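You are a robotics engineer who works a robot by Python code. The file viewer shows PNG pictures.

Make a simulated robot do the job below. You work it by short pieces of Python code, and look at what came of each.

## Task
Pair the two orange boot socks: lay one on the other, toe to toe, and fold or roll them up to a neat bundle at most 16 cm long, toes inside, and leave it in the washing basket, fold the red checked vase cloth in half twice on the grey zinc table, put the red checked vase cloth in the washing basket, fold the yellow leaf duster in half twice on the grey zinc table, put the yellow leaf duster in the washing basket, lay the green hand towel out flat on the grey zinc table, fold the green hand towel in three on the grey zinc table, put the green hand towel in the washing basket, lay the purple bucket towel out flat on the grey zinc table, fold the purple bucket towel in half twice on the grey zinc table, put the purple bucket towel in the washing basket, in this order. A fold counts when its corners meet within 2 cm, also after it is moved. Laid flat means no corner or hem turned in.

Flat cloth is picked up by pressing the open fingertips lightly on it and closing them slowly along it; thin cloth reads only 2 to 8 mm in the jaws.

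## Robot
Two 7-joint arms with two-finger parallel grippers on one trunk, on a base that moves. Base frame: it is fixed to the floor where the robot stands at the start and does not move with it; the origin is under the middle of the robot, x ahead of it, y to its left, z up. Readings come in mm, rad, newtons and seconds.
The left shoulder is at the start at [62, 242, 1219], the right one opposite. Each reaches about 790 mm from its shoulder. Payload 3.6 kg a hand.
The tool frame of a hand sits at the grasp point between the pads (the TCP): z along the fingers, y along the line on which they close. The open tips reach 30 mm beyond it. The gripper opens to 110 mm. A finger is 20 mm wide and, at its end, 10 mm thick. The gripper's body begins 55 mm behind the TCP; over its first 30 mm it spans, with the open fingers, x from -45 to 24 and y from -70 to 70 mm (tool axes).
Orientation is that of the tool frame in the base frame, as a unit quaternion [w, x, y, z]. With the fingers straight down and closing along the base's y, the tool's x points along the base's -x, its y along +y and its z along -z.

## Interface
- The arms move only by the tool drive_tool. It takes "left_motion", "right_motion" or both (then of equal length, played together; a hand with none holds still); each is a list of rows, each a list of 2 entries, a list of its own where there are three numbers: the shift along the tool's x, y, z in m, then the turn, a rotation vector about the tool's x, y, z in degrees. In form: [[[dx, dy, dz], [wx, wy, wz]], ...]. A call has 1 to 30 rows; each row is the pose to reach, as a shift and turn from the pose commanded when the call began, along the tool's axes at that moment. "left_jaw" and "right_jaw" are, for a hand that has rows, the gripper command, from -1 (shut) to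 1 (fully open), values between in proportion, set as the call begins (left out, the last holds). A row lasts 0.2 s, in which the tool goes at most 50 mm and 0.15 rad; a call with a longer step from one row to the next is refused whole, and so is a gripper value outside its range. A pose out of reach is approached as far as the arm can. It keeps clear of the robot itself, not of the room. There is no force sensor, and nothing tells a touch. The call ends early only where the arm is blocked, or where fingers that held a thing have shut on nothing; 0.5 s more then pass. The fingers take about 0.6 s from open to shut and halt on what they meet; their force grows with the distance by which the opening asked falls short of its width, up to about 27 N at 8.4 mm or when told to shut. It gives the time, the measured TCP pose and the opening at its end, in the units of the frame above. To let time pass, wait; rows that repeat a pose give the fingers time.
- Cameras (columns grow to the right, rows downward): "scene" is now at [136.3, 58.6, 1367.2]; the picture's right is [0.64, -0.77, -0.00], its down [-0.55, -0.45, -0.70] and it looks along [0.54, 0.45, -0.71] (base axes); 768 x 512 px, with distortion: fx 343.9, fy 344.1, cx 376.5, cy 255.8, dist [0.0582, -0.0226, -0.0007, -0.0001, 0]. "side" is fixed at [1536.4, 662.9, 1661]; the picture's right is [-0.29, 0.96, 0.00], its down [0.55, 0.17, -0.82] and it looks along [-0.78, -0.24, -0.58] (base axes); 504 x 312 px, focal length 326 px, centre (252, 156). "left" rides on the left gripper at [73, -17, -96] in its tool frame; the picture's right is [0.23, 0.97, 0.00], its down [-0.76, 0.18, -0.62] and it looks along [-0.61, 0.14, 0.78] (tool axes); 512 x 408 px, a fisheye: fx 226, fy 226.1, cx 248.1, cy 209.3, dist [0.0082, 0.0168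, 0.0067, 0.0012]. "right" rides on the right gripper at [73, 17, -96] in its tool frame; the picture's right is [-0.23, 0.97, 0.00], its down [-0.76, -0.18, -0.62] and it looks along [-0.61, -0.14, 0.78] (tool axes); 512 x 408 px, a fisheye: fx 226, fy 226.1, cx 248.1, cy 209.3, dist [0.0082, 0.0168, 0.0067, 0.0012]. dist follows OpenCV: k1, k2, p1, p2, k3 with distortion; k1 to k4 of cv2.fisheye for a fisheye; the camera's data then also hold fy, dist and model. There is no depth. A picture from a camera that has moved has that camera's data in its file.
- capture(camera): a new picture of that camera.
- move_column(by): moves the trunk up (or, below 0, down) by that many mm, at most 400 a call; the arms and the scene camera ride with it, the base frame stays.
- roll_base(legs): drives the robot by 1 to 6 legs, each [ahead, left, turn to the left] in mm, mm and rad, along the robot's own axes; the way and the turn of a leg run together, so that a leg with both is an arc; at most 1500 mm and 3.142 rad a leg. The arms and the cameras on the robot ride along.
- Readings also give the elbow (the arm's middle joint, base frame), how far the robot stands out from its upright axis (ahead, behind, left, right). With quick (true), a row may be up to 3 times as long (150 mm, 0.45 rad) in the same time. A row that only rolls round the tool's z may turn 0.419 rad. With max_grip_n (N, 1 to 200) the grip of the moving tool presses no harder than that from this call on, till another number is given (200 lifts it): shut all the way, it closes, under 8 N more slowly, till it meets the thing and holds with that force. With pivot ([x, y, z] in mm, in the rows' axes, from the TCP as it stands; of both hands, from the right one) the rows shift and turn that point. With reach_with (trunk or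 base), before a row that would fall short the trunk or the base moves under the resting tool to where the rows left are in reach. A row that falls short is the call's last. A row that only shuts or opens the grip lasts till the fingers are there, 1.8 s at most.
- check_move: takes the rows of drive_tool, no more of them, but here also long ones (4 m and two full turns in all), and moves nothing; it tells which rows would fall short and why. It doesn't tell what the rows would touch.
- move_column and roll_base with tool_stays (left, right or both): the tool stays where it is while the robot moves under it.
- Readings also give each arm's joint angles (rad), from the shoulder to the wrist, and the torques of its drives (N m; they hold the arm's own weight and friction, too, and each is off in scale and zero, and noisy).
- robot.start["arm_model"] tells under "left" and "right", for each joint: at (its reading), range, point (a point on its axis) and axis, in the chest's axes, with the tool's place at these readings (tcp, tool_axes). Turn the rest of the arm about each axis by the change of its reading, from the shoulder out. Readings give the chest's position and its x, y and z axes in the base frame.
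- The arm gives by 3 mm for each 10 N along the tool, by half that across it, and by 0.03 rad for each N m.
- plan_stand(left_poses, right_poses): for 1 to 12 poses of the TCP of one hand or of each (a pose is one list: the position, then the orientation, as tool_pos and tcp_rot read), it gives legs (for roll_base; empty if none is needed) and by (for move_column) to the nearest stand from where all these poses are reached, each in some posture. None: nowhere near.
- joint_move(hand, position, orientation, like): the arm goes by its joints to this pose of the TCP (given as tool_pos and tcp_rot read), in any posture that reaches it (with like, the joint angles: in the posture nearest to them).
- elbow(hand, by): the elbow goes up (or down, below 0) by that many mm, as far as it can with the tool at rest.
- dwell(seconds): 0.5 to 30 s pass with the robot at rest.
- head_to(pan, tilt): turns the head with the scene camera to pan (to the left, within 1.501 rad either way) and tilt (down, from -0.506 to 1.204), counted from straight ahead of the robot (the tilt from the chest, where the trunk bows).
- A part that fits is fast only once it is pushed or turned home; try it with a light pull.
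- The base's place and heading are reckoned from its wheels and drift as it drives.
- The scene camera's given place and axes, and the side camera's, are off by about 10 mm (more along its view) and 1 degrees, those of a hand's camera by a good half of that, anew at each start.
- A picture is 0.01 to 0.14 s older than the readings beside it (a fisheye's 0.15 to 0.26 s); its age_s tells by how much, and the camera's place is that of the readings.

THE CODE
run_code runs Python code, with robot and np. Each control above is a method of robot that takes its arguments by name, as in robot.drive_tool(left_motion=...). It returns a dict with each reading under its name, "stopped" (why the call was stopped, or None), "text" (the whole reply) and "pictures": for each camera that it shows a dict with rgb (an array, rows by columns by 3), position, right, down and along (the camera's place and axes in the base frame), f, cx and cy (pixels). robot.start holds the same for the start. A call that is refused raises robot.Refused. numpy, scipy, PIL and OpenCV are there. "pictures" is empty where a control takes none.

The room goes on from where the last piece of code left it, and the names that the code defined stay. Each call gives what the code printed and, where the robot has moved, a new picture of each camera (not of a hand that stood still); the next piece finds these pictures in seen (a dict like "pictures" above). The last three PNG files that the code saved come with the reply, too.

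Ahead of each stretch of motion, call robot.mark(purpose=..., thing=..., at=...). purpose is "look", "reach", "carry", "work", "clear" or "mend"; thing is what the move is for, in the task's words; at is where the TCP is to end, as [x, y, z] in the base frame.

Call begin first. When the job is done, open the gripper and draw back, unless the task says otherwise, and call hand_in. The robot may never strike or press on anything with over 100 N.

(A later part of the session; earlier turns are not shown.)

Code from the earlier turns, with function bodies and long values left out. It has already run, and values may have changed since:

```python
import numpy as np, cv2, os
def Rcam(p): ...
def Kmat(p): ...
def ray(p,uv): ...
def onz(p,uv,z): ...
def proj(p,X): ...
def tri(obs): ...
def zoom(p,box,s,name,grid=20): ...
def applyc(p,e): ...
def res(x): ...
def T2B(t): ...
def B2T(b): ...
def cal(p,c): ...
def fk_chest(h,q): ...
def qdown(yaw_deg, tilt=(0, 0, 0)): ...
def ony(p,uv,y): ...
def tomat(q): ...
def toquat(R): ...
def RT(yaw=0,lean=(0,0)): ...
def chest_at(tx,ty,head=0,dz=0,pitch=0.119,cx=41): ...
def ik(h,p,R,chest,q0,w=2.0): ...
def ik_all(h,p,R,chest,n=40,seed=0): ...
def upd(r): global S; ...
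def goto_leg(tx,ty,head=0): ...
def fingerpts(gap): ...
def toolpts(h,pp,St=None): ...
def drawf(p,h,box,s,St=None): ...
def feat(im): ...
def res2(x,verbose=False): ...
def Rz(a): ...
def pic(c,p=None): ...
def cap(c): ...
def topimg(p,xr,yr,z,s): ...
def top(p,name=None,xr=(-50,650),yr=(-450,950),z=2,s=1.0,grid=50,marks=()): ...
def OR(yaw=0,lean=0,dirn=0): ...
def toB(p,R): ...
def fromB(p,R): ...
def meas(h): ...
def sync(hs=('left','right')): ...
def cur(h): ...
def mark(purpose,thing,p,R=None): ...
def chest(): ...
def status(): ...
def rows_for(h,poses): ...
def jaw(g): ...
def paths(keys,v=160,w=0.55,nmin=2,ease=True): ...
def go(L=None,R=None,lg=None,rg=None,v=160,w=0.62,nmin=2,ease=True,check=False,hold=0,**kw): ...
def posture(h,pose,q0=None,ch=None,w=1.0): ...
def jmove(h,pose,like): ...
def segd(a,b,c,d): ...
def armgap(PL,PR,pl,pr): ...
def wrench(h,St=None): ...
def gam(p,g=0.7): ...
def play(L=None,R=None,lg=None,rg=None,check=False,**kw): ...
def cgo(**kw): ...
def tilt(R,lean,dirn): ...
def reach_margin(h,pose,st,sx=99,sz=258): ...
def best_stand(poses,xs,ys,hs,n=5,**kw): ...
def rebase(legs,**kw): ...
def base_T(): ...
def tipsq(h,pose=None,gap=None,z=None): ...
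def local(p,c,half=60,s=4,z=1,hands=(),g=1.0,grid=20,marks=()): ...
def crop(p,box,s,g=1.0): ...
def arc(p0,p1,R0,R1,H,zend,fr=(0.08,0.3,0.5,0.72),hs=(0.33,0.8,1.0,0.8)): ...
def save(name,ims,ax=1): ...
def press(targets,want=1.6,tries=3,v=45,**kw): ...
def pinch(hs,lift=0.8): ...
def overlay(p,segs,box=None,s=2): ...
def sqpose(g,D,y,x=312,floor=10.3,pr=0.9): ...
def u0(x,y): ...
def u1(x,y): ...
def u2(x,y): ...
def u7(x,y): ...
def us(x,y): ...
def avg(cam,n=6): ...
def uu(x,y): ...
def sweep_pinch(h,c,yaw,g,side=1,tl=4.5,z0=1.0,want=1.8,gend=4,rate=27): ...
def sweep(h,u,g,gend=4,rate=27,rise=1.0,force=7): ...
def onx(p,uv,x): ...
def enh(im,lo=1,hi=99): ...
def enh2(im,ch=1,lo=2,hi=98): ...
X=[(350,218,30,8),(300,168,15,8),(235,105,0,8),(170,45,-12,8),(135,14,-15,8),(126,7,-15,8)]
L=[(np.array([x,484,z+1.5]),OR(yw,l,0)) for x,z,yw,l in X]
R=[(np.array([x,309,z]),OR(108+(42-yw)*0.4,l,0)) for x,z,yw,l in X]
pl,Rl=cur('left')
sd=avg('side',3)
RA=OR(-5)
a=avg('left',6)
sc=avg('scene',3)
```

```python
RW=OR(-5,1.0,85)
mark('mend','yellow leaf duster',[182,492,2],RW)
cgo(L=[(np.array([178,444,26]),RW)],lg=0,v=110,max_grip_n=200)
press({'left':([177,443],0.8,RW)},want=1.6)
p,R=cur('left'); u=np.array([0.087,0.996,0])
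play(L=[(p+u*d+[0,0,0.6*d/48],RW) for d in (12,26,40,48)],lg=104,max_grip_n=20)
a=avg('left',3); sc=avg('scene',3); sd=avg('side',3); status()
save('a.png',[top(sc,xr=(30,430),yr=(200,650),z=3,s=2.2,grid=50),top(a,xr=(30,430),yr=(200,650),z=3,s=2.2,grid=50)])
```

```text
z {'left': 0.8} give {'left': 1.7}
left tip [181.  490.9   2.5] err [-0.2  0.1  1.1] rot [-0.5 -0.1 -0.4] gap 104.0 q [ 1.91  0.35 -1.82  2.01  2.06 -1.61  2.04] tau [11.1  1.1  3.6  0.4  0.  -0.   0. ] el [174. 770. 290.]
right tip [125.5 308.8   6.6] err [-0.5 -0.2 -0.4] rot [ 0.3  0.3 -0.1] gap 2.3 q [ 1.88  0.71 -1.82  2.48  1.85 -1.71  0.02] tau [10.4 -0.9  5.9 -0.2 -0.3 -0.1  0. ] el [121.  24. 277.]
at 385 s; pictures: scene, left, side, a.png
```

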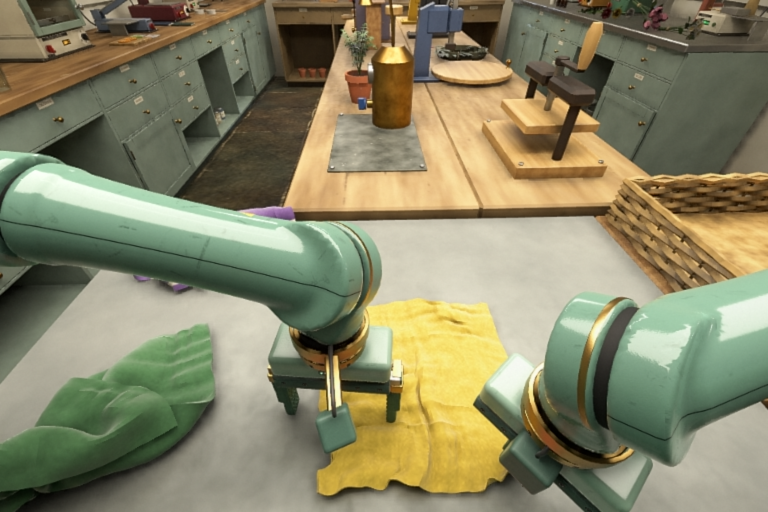

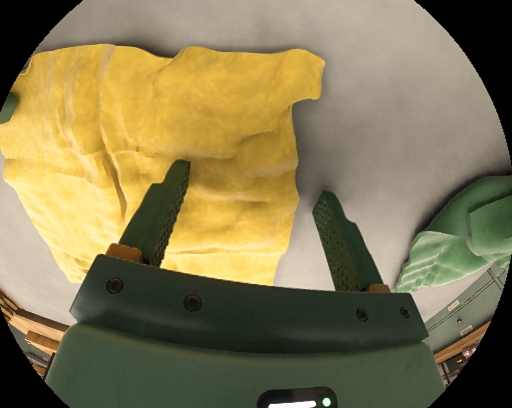

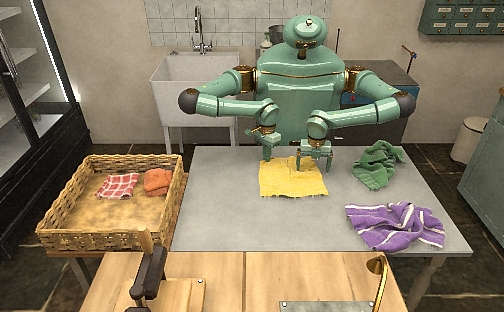

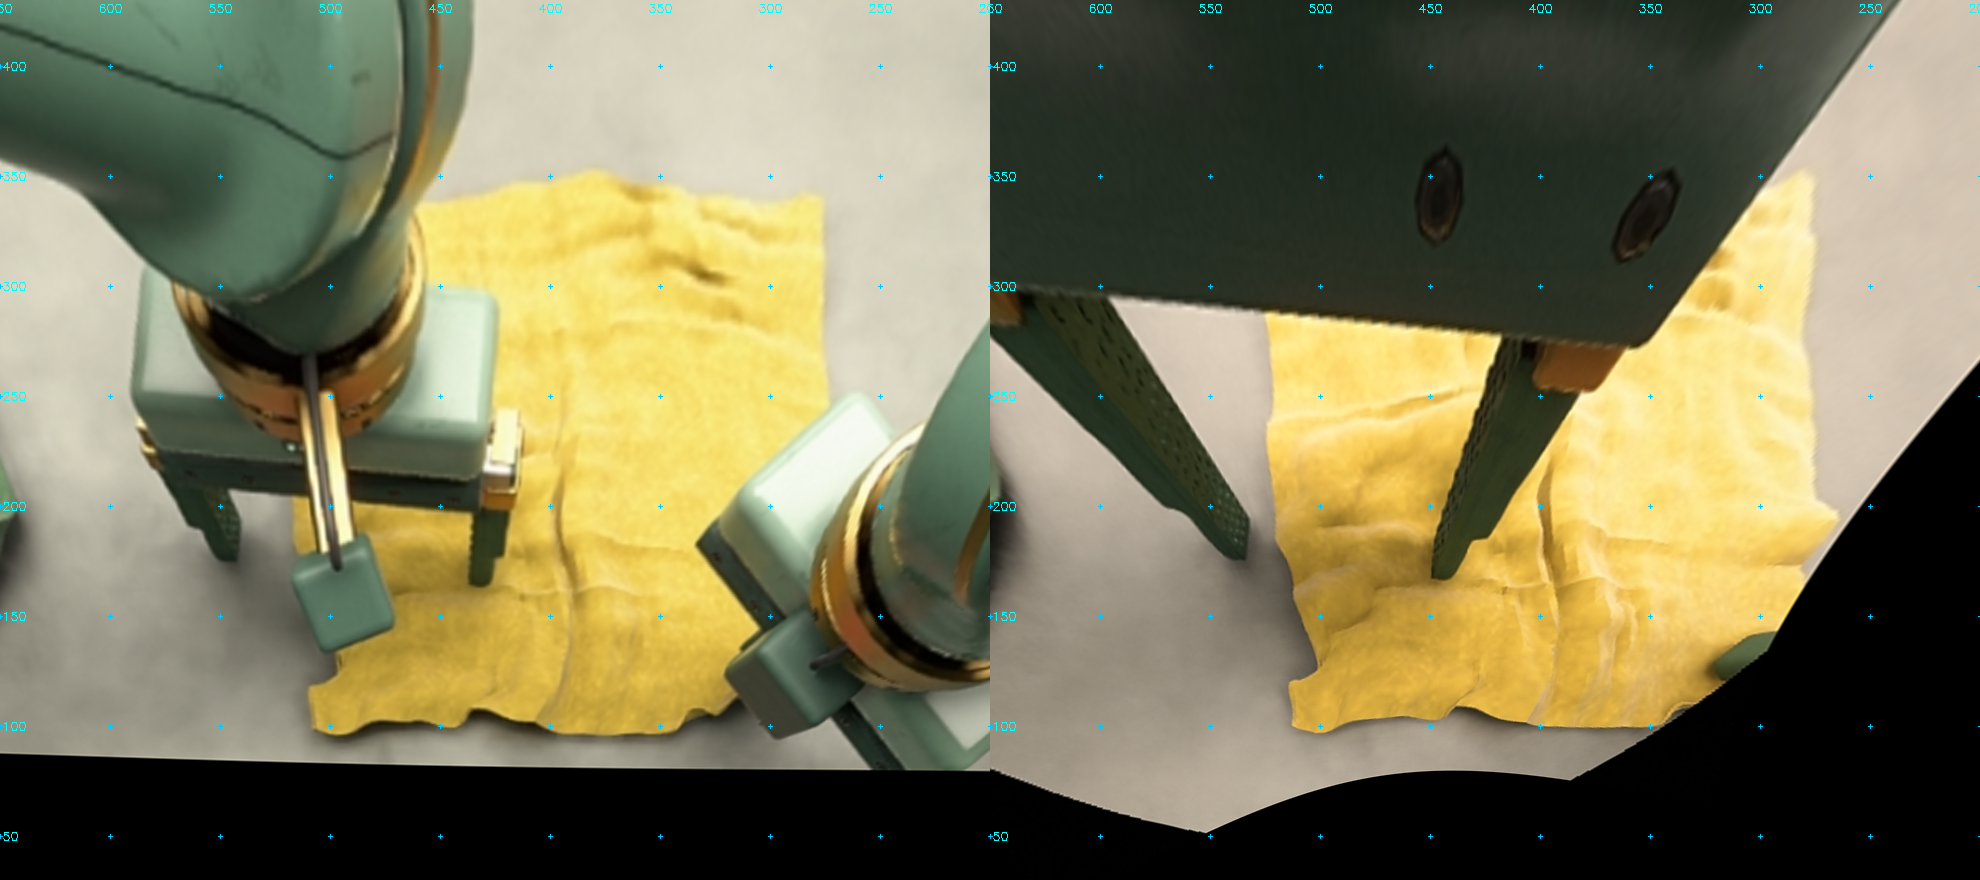

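```python
pr,Rr=cur('right'); u=np.array([np.cos(np.radians(221)),np.sin(np.radians(221)),0]); R1=OR(131)
go(R=[(np.r_[pr[:2],1.0],R1)],v=40)
play(R=[(np.r_[pr[:2],1.0]+u*d,R1) for d in (10,20)],rg=50,max_grip_n=20)
pl,Rl=cur('left'); pr,Rr=cur('right')
mark('reach','yellow leaf duster',[220,305,70],OR(90))
cgo(L=[(pl+[0,0,30],Rl),(np.array([218,492,78]),OR(-90))],R=[(pr+[0,0,30],Rr),(np.array([218,300,78]),OR(90))],v=[100,170],w=0.72)
play(L=[cur('left')],R=[cur('right')],lg=40,rg=40,max_grip_n=200)
a=avg('left',2); b=avg('right',2); sc=avg('scene',2); sd=avg('side',3); status()
save('a.png',[top(a,xr=(70,380),yr=(390,560),z=2,s=3,grid=20),top(b,xr=(70,380),yr=(240,410),z=2,s=3,grid=20),top(sc,xr=(70,380),yr=(240,560),z=2,s=3,grid=20)])
```

```text
left tip [217.9 491.9  78.6] err [-0.1 -0.1  0.6] rot [ 0.3 -0.5 -0.3] gap 39.8 q [ 1.82  0.37 -1.48  1.89  2.31 -2.05  0.64] tau [13.   0.5  5.   0.3 -0.   0.1  0.1] el [175. 776. 272.]
right tip [217.7 299.3  77.7] err [-0.3 -0.7 -0.3] rot [ 0.1 -0.1  0.2] gap 40.3 q [ 2.12  0.69 -1.83  2.05  2.3  -1.7   0.25] tau [12.4 -0.9  7.1 -1.8 -0.2  0.  -0.1] el [114.  31. 335.]
at 390 s; pictures: scene, right, left, side, a.png
```

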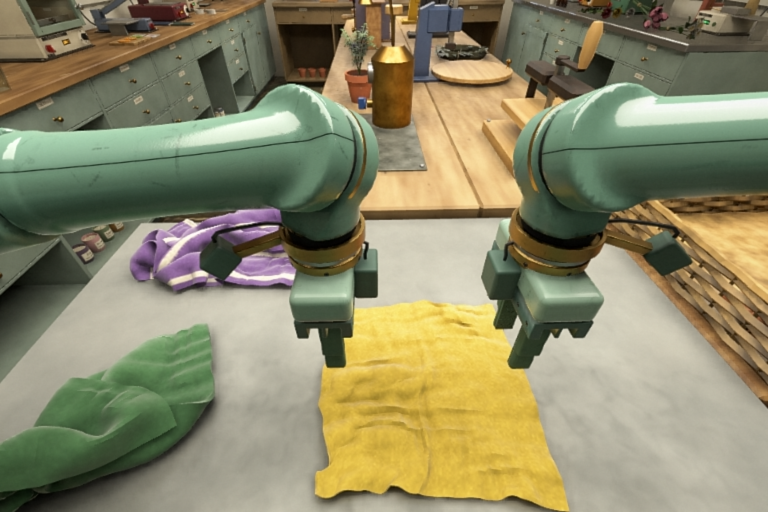

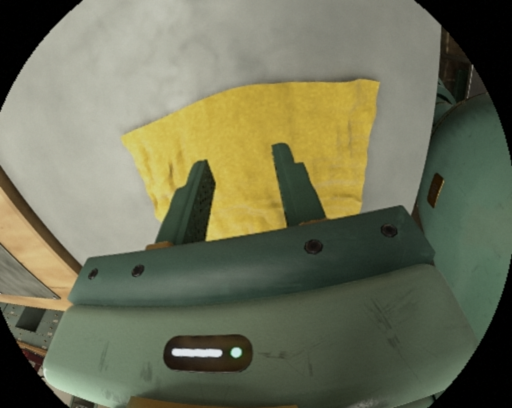

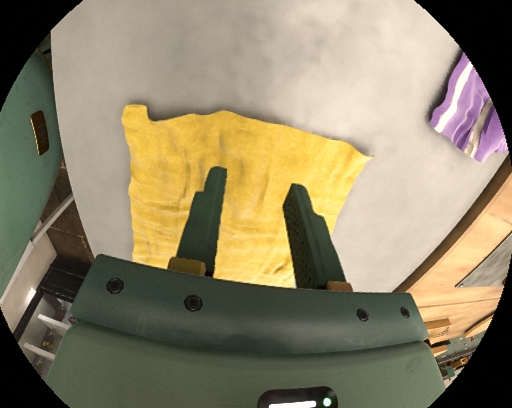

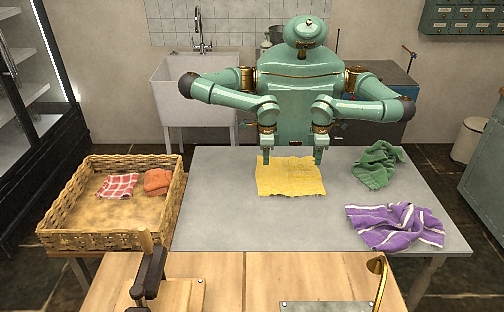

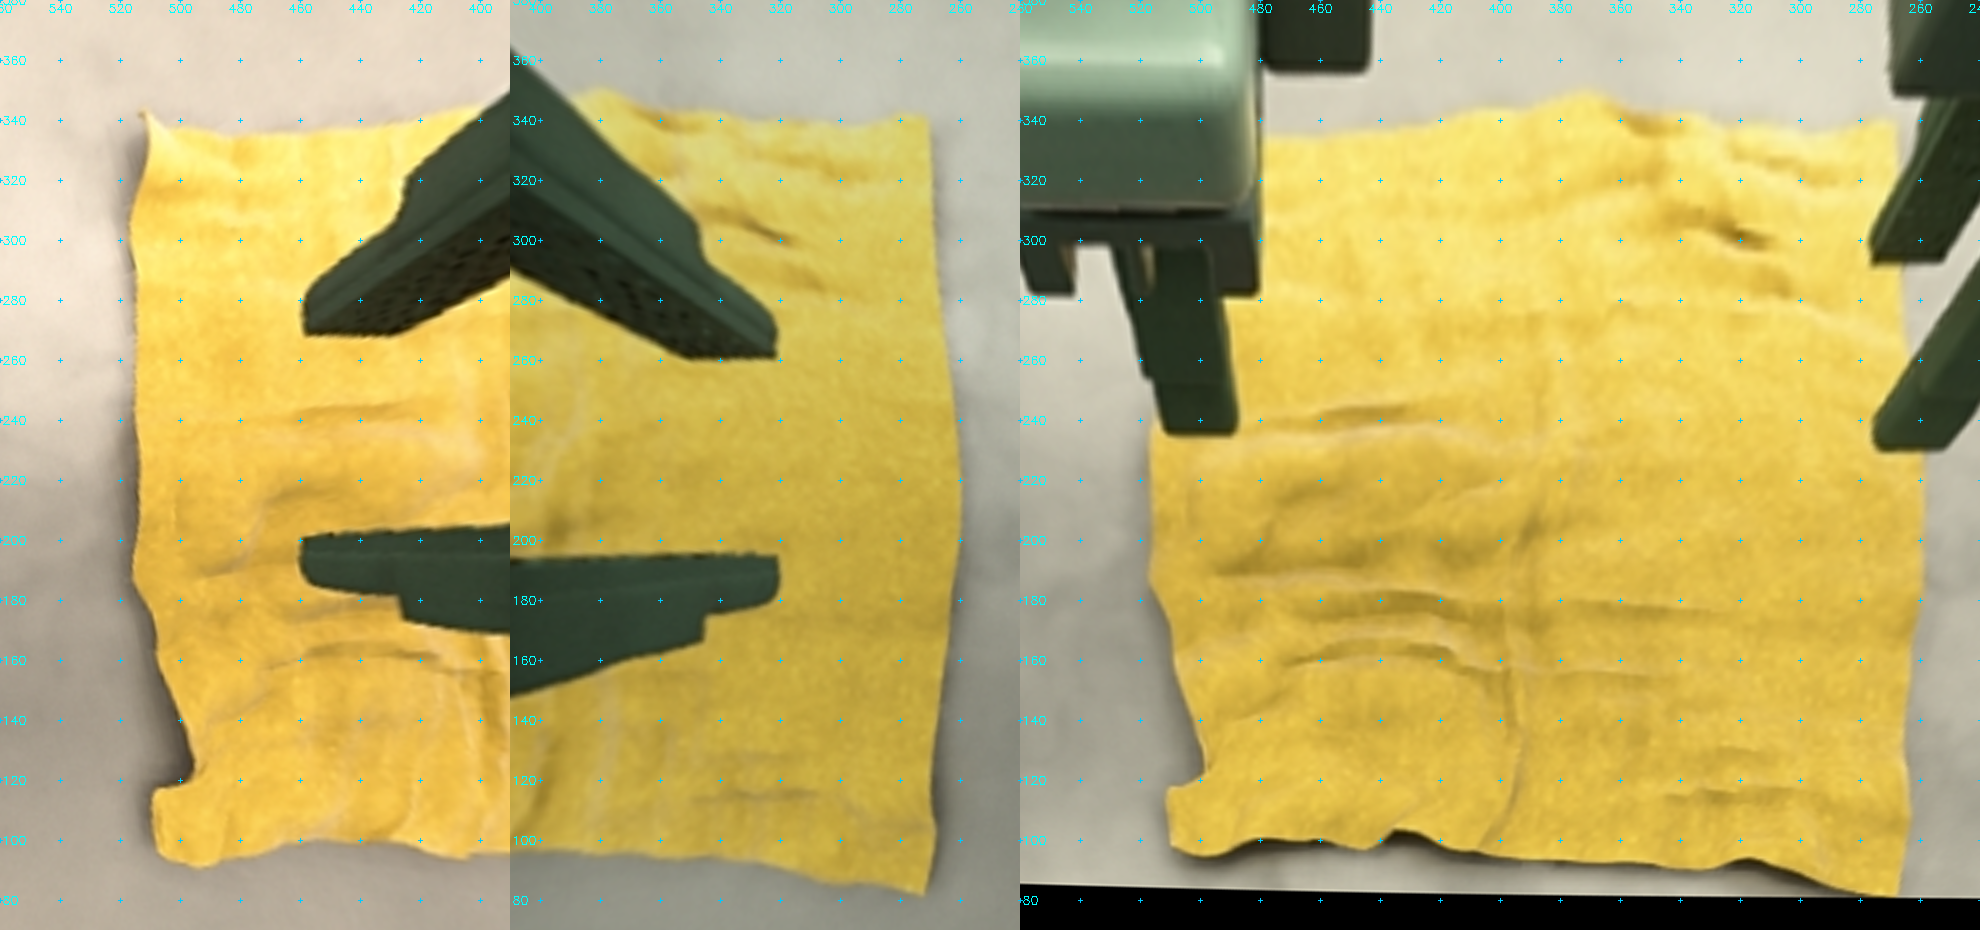

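```python
a=avg('left',6); b=avg('right',6); sc=avg('scene',6)
save('a.png',[enh(crop(a,(110,90,180,145),11)),enh(crop(sc,(305,455,375,510),11))])
save('b.png',[enh(crop(a,(330,130,390,185),11)),enh(crop(b,(110,115,170,170),11))])
print(tri([(a,(147,105.5)),(sc,(315.5,472))]),tri([(a,(126,106)),(sc,(316,493))]),tri([(a,(149,120)),(sc,(329,463))]))
```

```text
(array([117.28863089, 510.14798946,   2.13922544]), [1.1758441105274013, 1.175844110527392]) (array([ 97.91290847, 507.71926231,   5.36741773]), [0.2731297692207094, 0.27312976922076776]) (array([122.69712686, 497.40142155,   7.42575844]), [0.051972456705395534, 0.0519724567052017])
at 390 s; pictures: a.png, b.png
```

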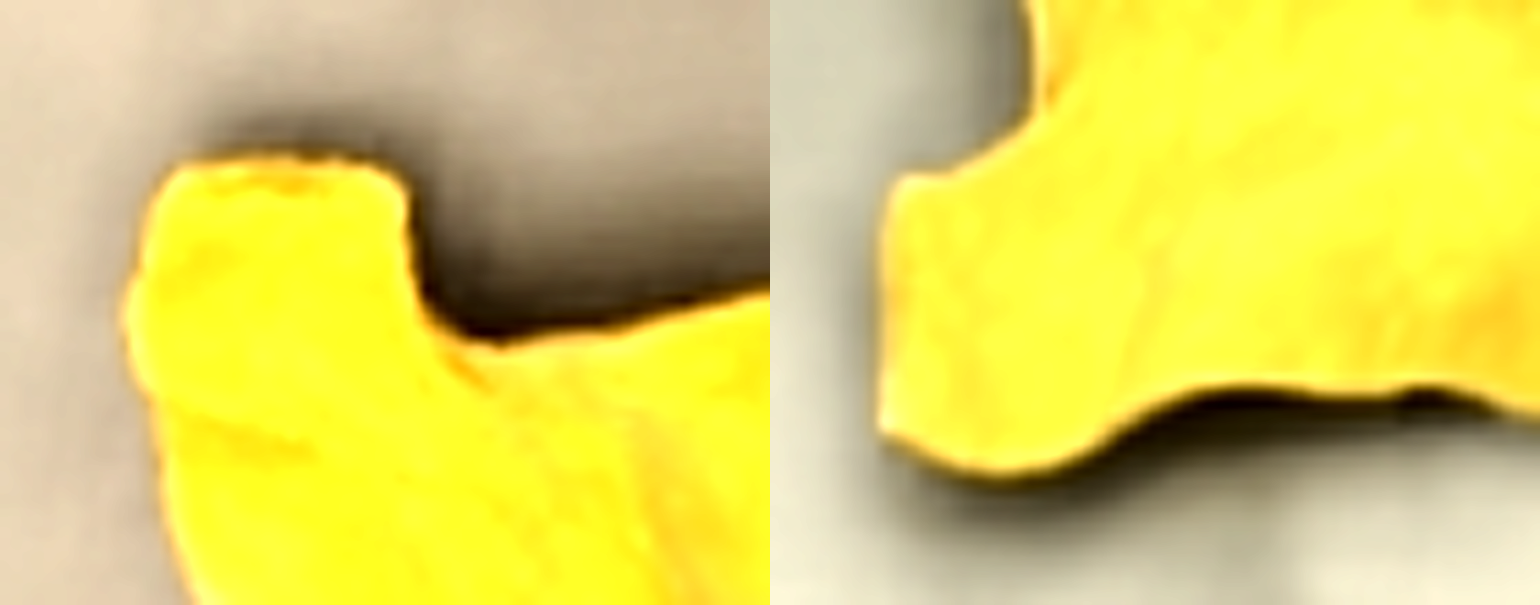

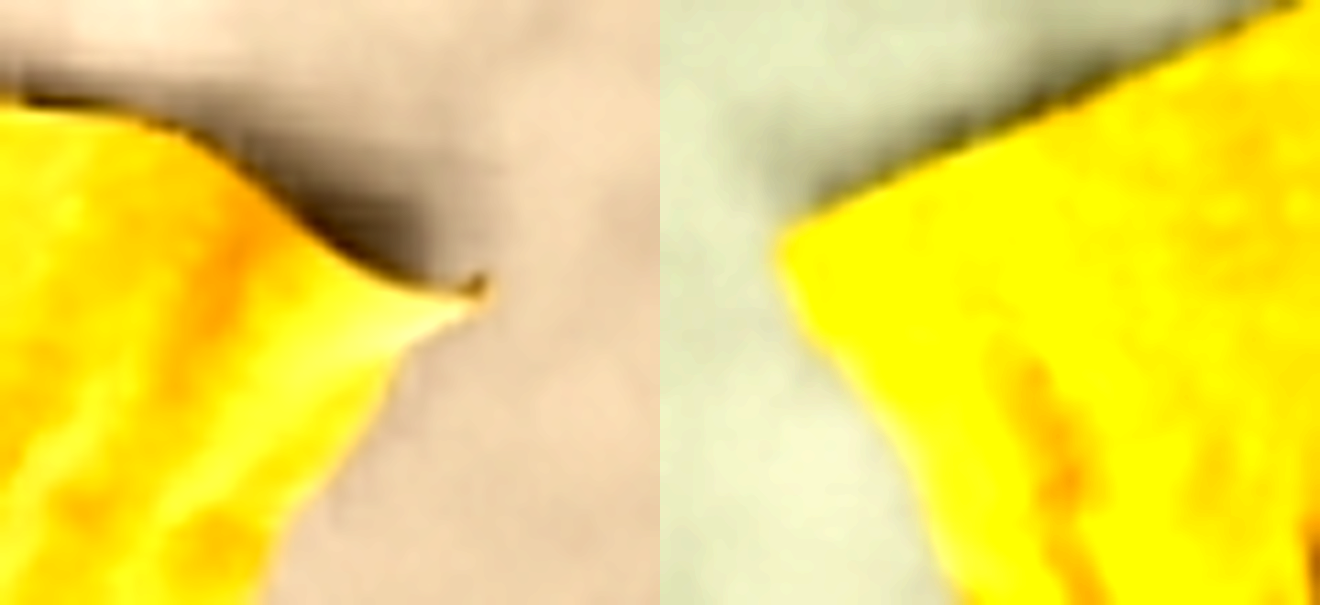

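```python
LK=OR(-100,36,-100)
mark('look','yellow leaf duster',[122,545,22],LK)
cgo(L=[(np.array([150,535,55]),OR(-96,24,-98)),(np.array([122,548,22]),LK)],lg=80,v=[150,90],w=0.7)
a=avg('left',6); status(); print(a['position'])
save('a.png',[np.ascontiguousarray(crop(a,(190,150,330,250),11)[::-1,::-1])])
```

```text
left tip [122.6 549.4  22.1] err [0.6 1.4 0.1] rot [-0.1 -0.3 -0.2] gap 79.8 q [ 1.07  0.98 -1.01  2.38  1.98 -1.46 -0.08] tau [8.6 2.9 3.7 3.  0.3 0.5 0. ] el [ 31. 938. 145.]
right tip [217.5 299.5  77.8] err [-0.5 -0.5 -0.2] rot [ 0.1 -0.1  0.2] gap 40.3 q [ 2.12  0.69 -1.83  2.05  2.3  -1.7   0.25] tau [12.8 -1.4  7.4 -1.7 -0.2  0.1  0. ] el [115.  31. 337.]
[125.39044184 680.02616058  73.999131  ]
at 392 s; pictures: scene, left, side, a.png
```

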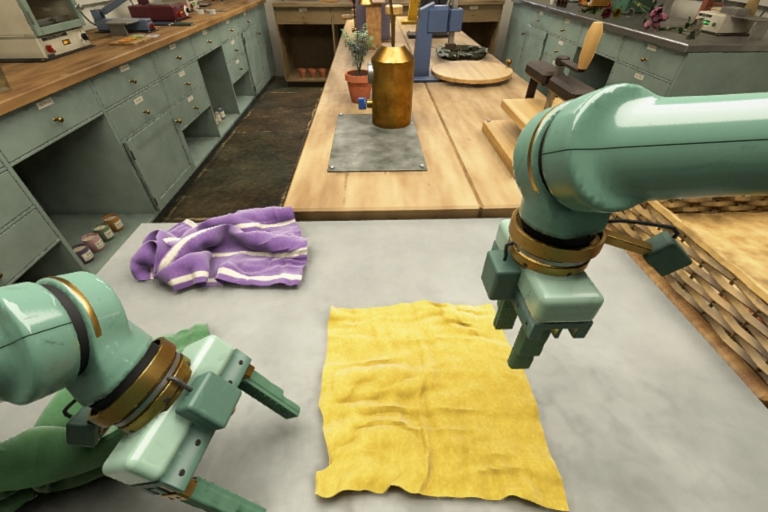

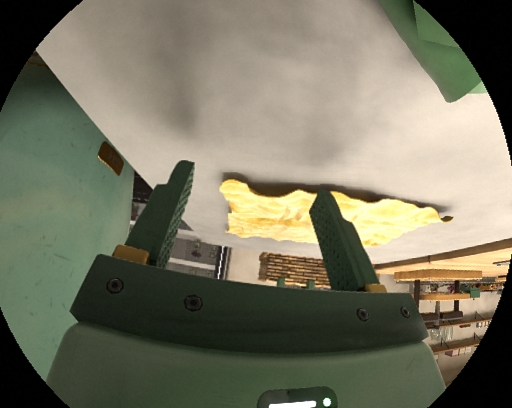

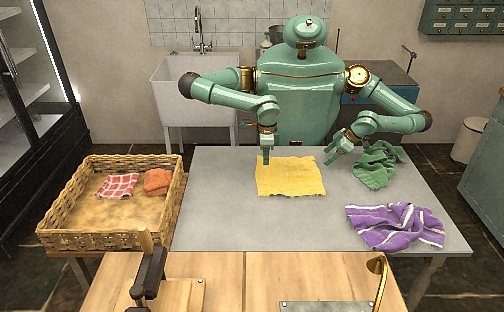

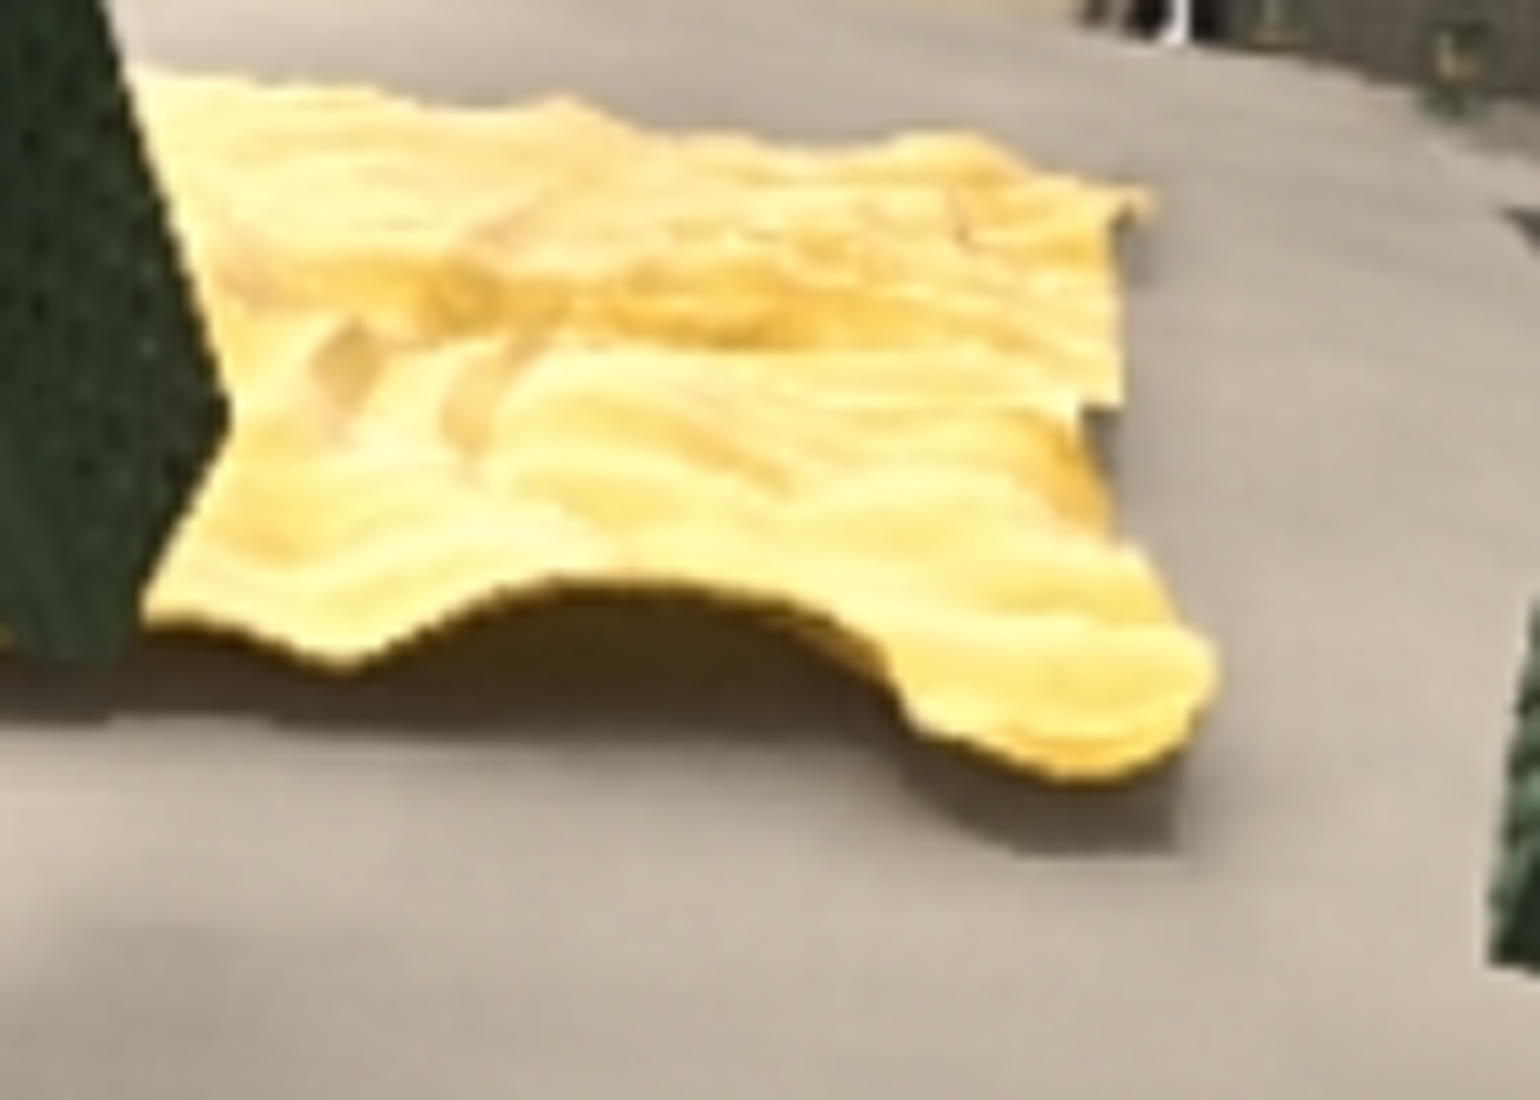

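```python
YL=OR(-91); YR=OR(89)
mark('reach','yellow leaf duster',[213.5,293,0],YR)
cgo(L=[(np.array([160,530,58]),OR(-96,18,-98)),(np.array([212,490,48]),OR(-91,2,-90)),(np.array([218,484,20]),YL)],R=[(np.array([216,297,66]),YR),(np.array([214,294,45]),YR),(np.array([213.5,293,20]),YR)],lg=40,v=[150,150,90],w=0.7)
press({'left':([218,484],0.2,YL),'right':([213.5,293],-0.4,YR)},want=2.4)
pinch(['left','right'])
a=cap('left'); b=cap('right'); sc=cap('scene'); status()
save('a.png',[top(a,xr=(70,380),yr=(390,560),z=2,s=3,grid=20),top(b,xr=(70,380),yr=(240,410),z=2,s=3,grid=20),top(sc,xr=(70,380),yr=(240,560),z=2,s=3,grid=20)])
```

```text
z {'left': 0.2, 'right': -0.4} give {'left': 1.9, 'right': 3.3}
gaps {'left': 6.8, 'right': 3.4} {'left': 4.2, 'right': 2.3}
left tip [218.3 483.1   4.2] err [ 0.3 -0.9  3.2] rot [ 0.  -0.  -0.2] gap 4.2 q [ 1.61  0.35 -1.49  1.86  2.09 -2.    0.59] tau [10.2 -0.6  3.   1.4  0.2  0.3  0. ] el [173. 769. 210.]
right tip [213.6 293.4   2.8] err [0.1 0.4 2.4] rot [ 0.3  0.2 -0.2] gap 2.3 q [ 1.94  0.7  -1.88  2.07  2.05 -1.59  0.26] tau [10.2 -1.5  5.6 -0.9 -0.3  0.1 -0.1] el [121.  27. 290.]
at 398 s; pictures: scene, right, left, side, a.png
```

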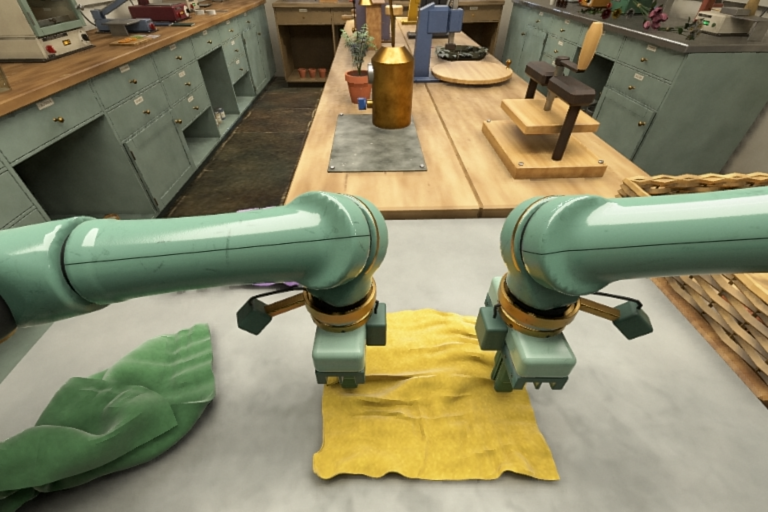

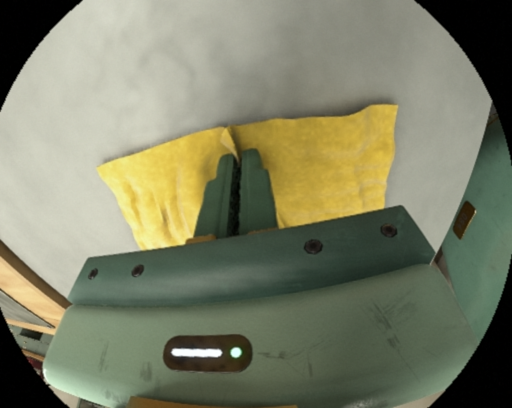

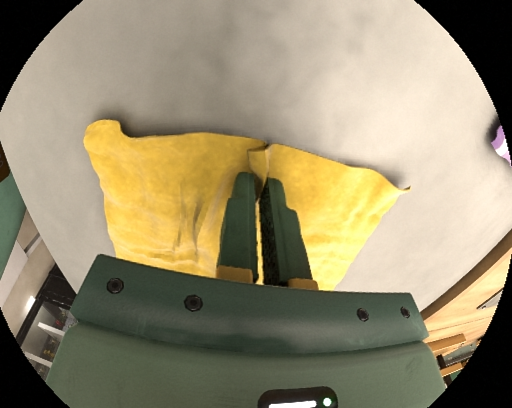

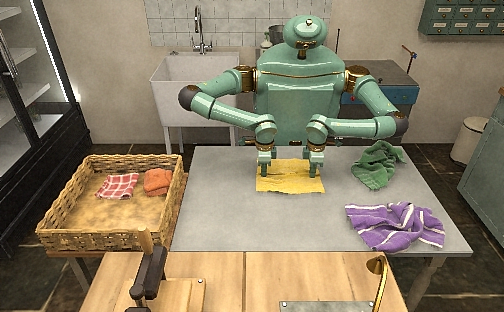

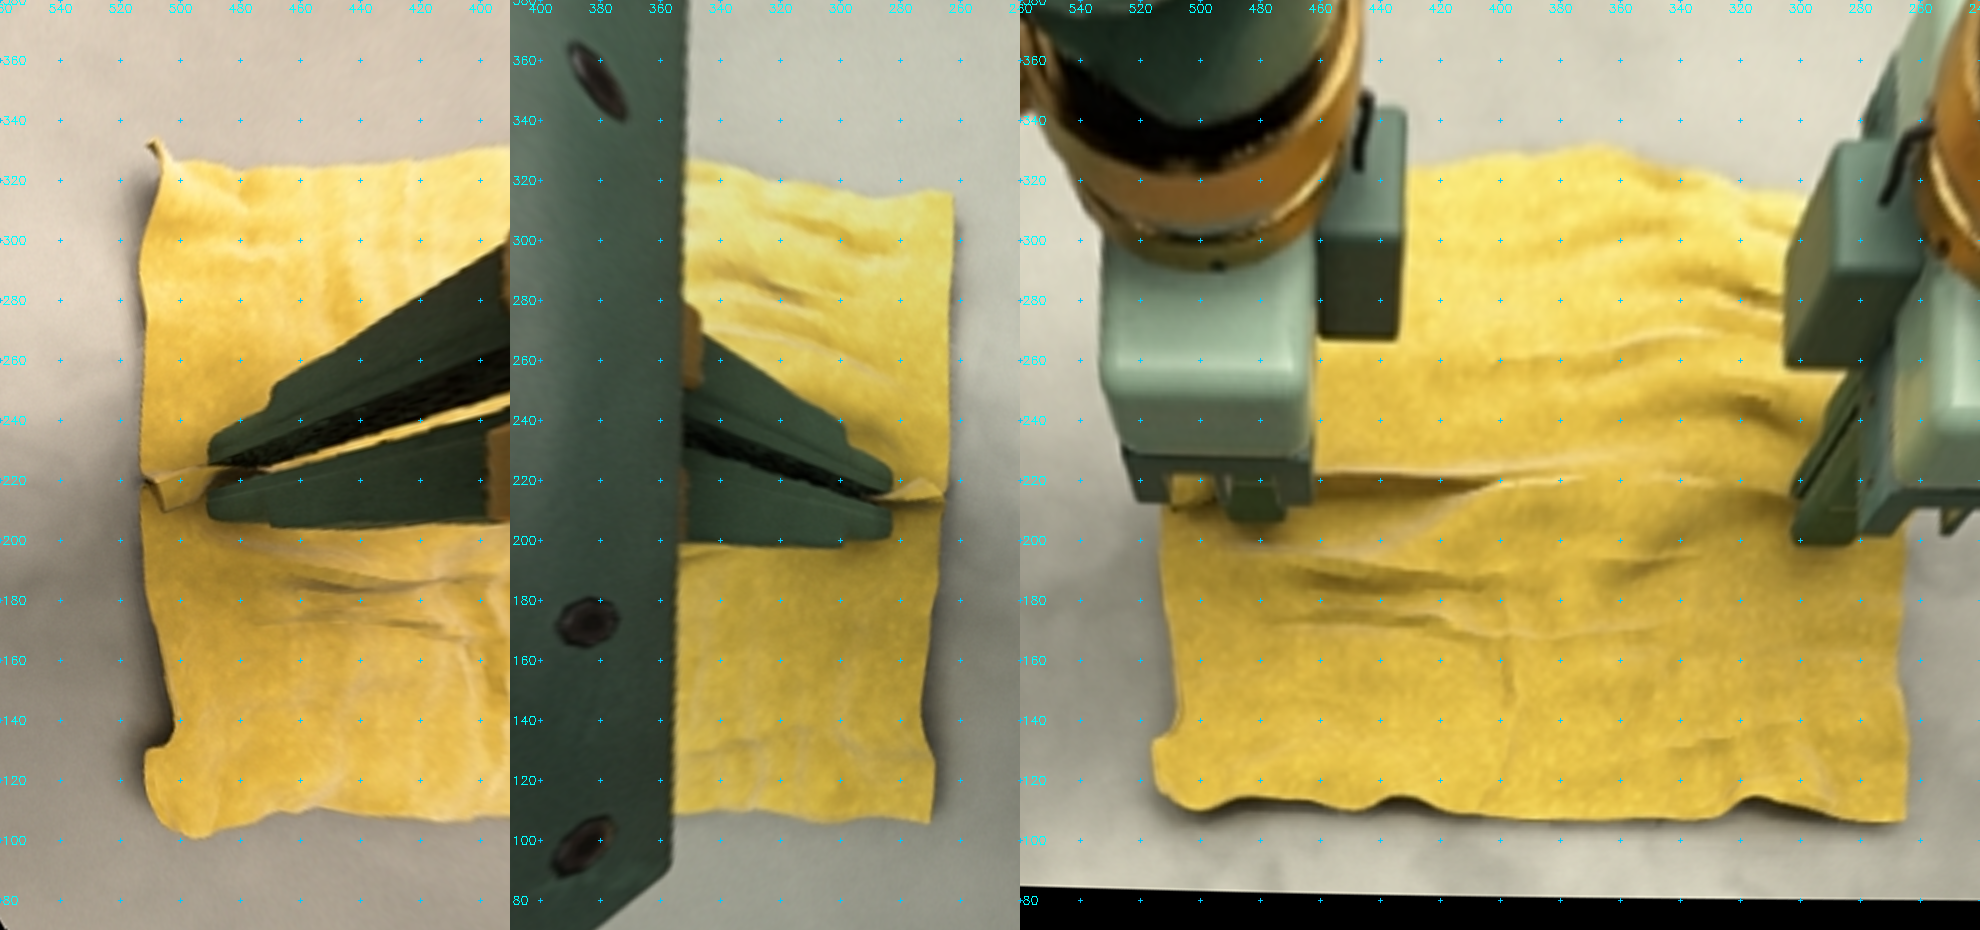

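```python
pl=cur('left')[0].copy(); pr=cur('right')[0].copy(); pl[2]=1.4; pr[2]=0
mark('work','yellow leaf duster',[205,293,7],YR)
X=[(4,25,0),(50,92,0),(125,128,0),(150,126,0),(135,108,4),(88,72,9),(38,38,12),(5,16,12),(-8,7,12)]
L=[(pl+[dx,0,z],tilt(YL,l,-1)) for dx,z,l in X]; R=[(pr+[dx,0,z],tilt(YR,l,-1)) for dx,z,l in X]
cgo(L=L,R=R,v=[70,130,130,80,80,110,110,90,60])
play(L=[(L[-1][0]+[0,0,2],L[-1][1])],R=[(R[-1][0]+[0,0,2],R[-1][1])],lg=30,rg=30,max_grip_n=200)
mark('clear','yellow leaf duster',[240,300,70],YR)
cgo(L=[(L[-1][0]+[-4,0,30],L[-1][1]),(L[-1][0]+[25,15,72],YL)],R=[(R[-1][0]+[-4,0,30],R[-1][1]),(R[-1][0]+[30,5,70],OR(80))],v=[80,130])
a=avg('left',2); b=avg('right',2); sc=avg('scene',2); status()
save('a.png',[top(a,xr=(160,380),yr=(350,540),z=3,s=3.5,grid=20),top(b,xr=(160,380),yr=(235,425),z=3,s=3.5,grid=20)])
save('b.png',[top(sc,xr=(160,380),yr=(235,540),z=3,s=3.5,grid=20)])
```

```text
left tip [234.9 498.4  80. ] err [-0.1 -0.6 -0.4] rot [-0.2 -0.1 -0.2] gap 30.2 q [ 1.79  0.38 -1.45  1.83  2.31 -2.08  0.57] tau [13.   0.1  4.8  0.7 -0.1  0.   0.1] el [173. 780. 266.]
right tip [235.4 297.4  77.3] err [-0.1 -0.6  0.3] rot [ 0.4 -0.  -0.3] gap 30.2 q [ 2.13  0.67 -1.86  1.98  2.3  -1.67  0.36] tau [12.9 -0.5  7.1 -1.7 -0.2  0.   0. ] el [117.  34. 340.]
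at 406 s; pictures: scene, right, left, side, a.png, b.png
```

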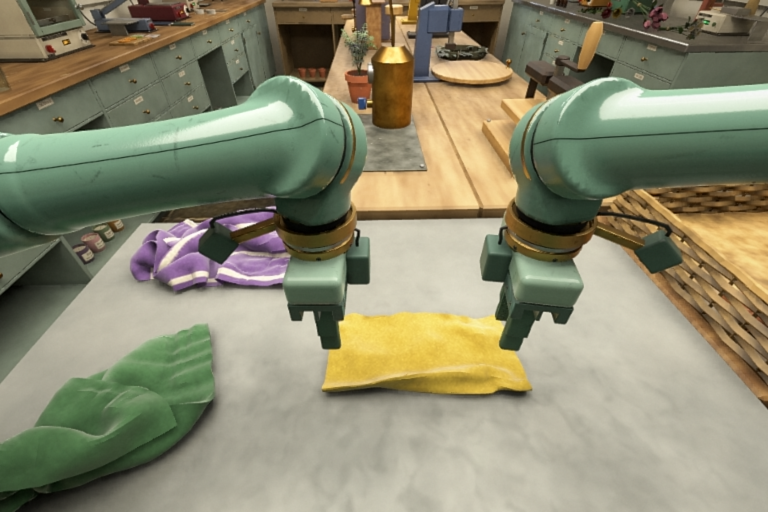

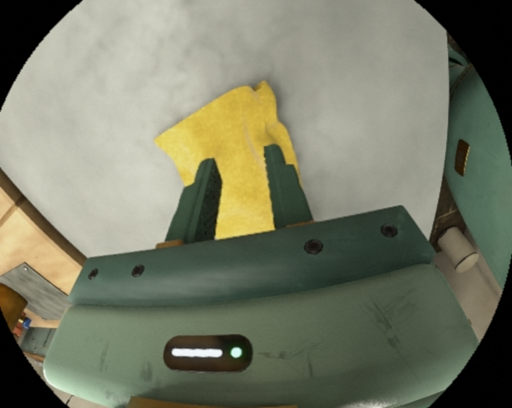

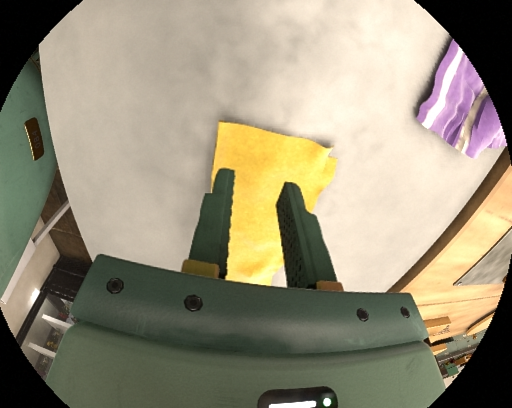

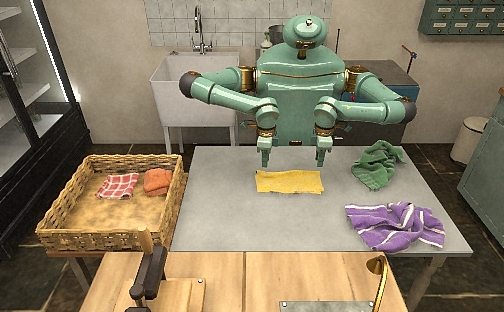

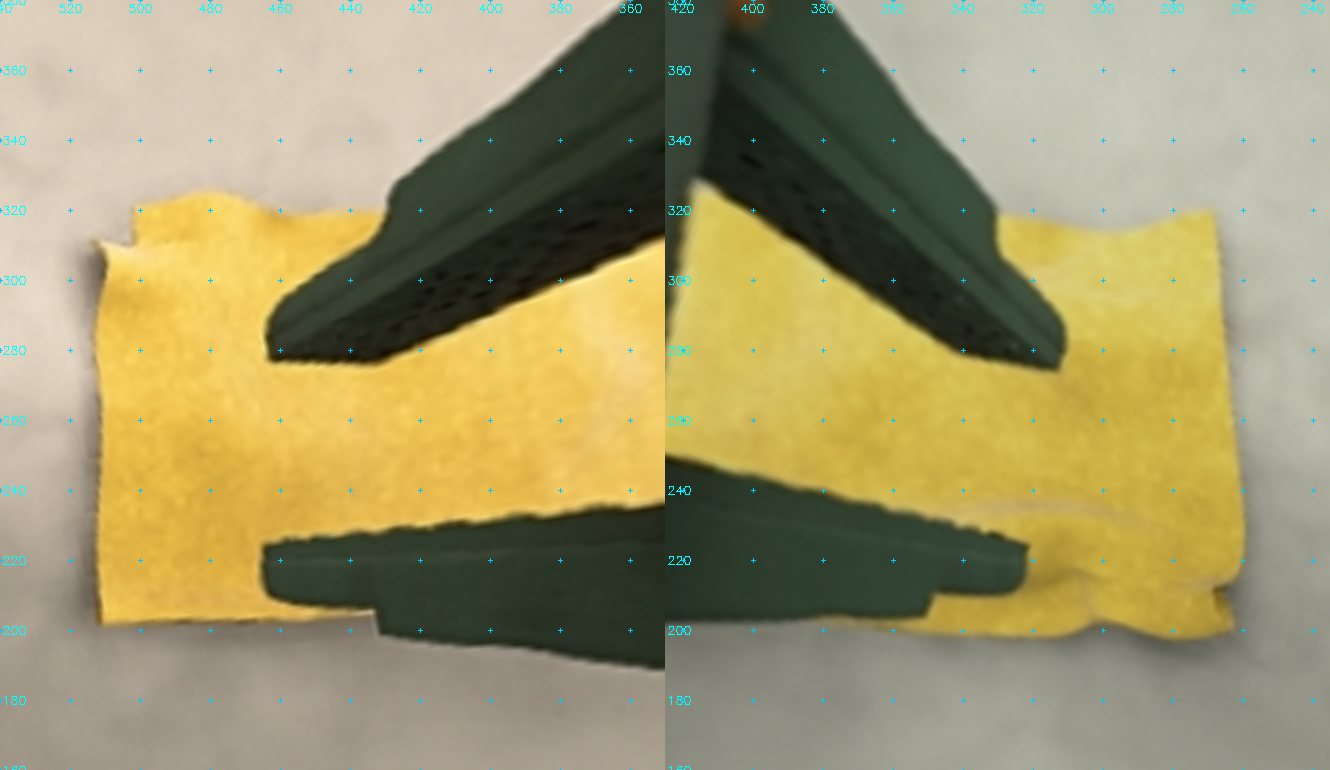

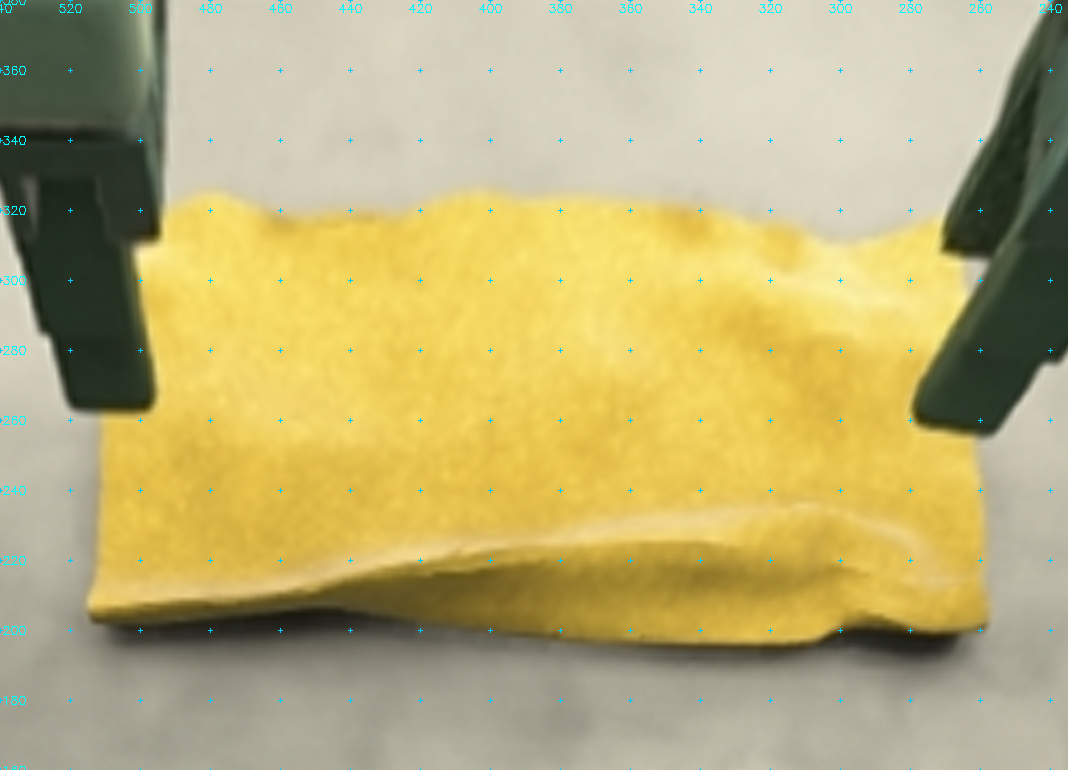

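```python
status()
```

```text
left tip [234.9 498.4  80. ] err [-0.1 -0.6 -0.4] rot [-0.2 -0.1 -0.2] gap 30.2 q [ 1.79  0.38 -1.45  1.83  2.31 -2.08  0.57] tau [13.   0.1  4.8  0.7 -0.1  0.   0.1] el [173. 780. 266.]
right tip [235.4 297.4  77.3] err [-0.1 -0.6  0.3] rot [ 0.4 -0.  -0.3] gap 30.2 q [ 2.13  0.67 -1.86  1.98  2.3  -1.67  0.36] tau [12.9 -0.5  7.1 -1.7 -0.2  0.   0. ] el [117.  34. 340.]
at 406 s; pictures: none, as the robot has not moved
```

```python
ps=avg('scene'); pd=avg('side'); pl=avg('left'); pr=avg('right')
save('a.png',[ps['rgb'],pd['rgb']])
save('b.png',[top(ps,xr=(120,420),yr=(200,580),z=3,s=2.5,grid=20)])
save('c.png',[pl['rgb'],pr['rgb']])
```

```text
at 406 s; pictures: a.png, b.png, c.png
```

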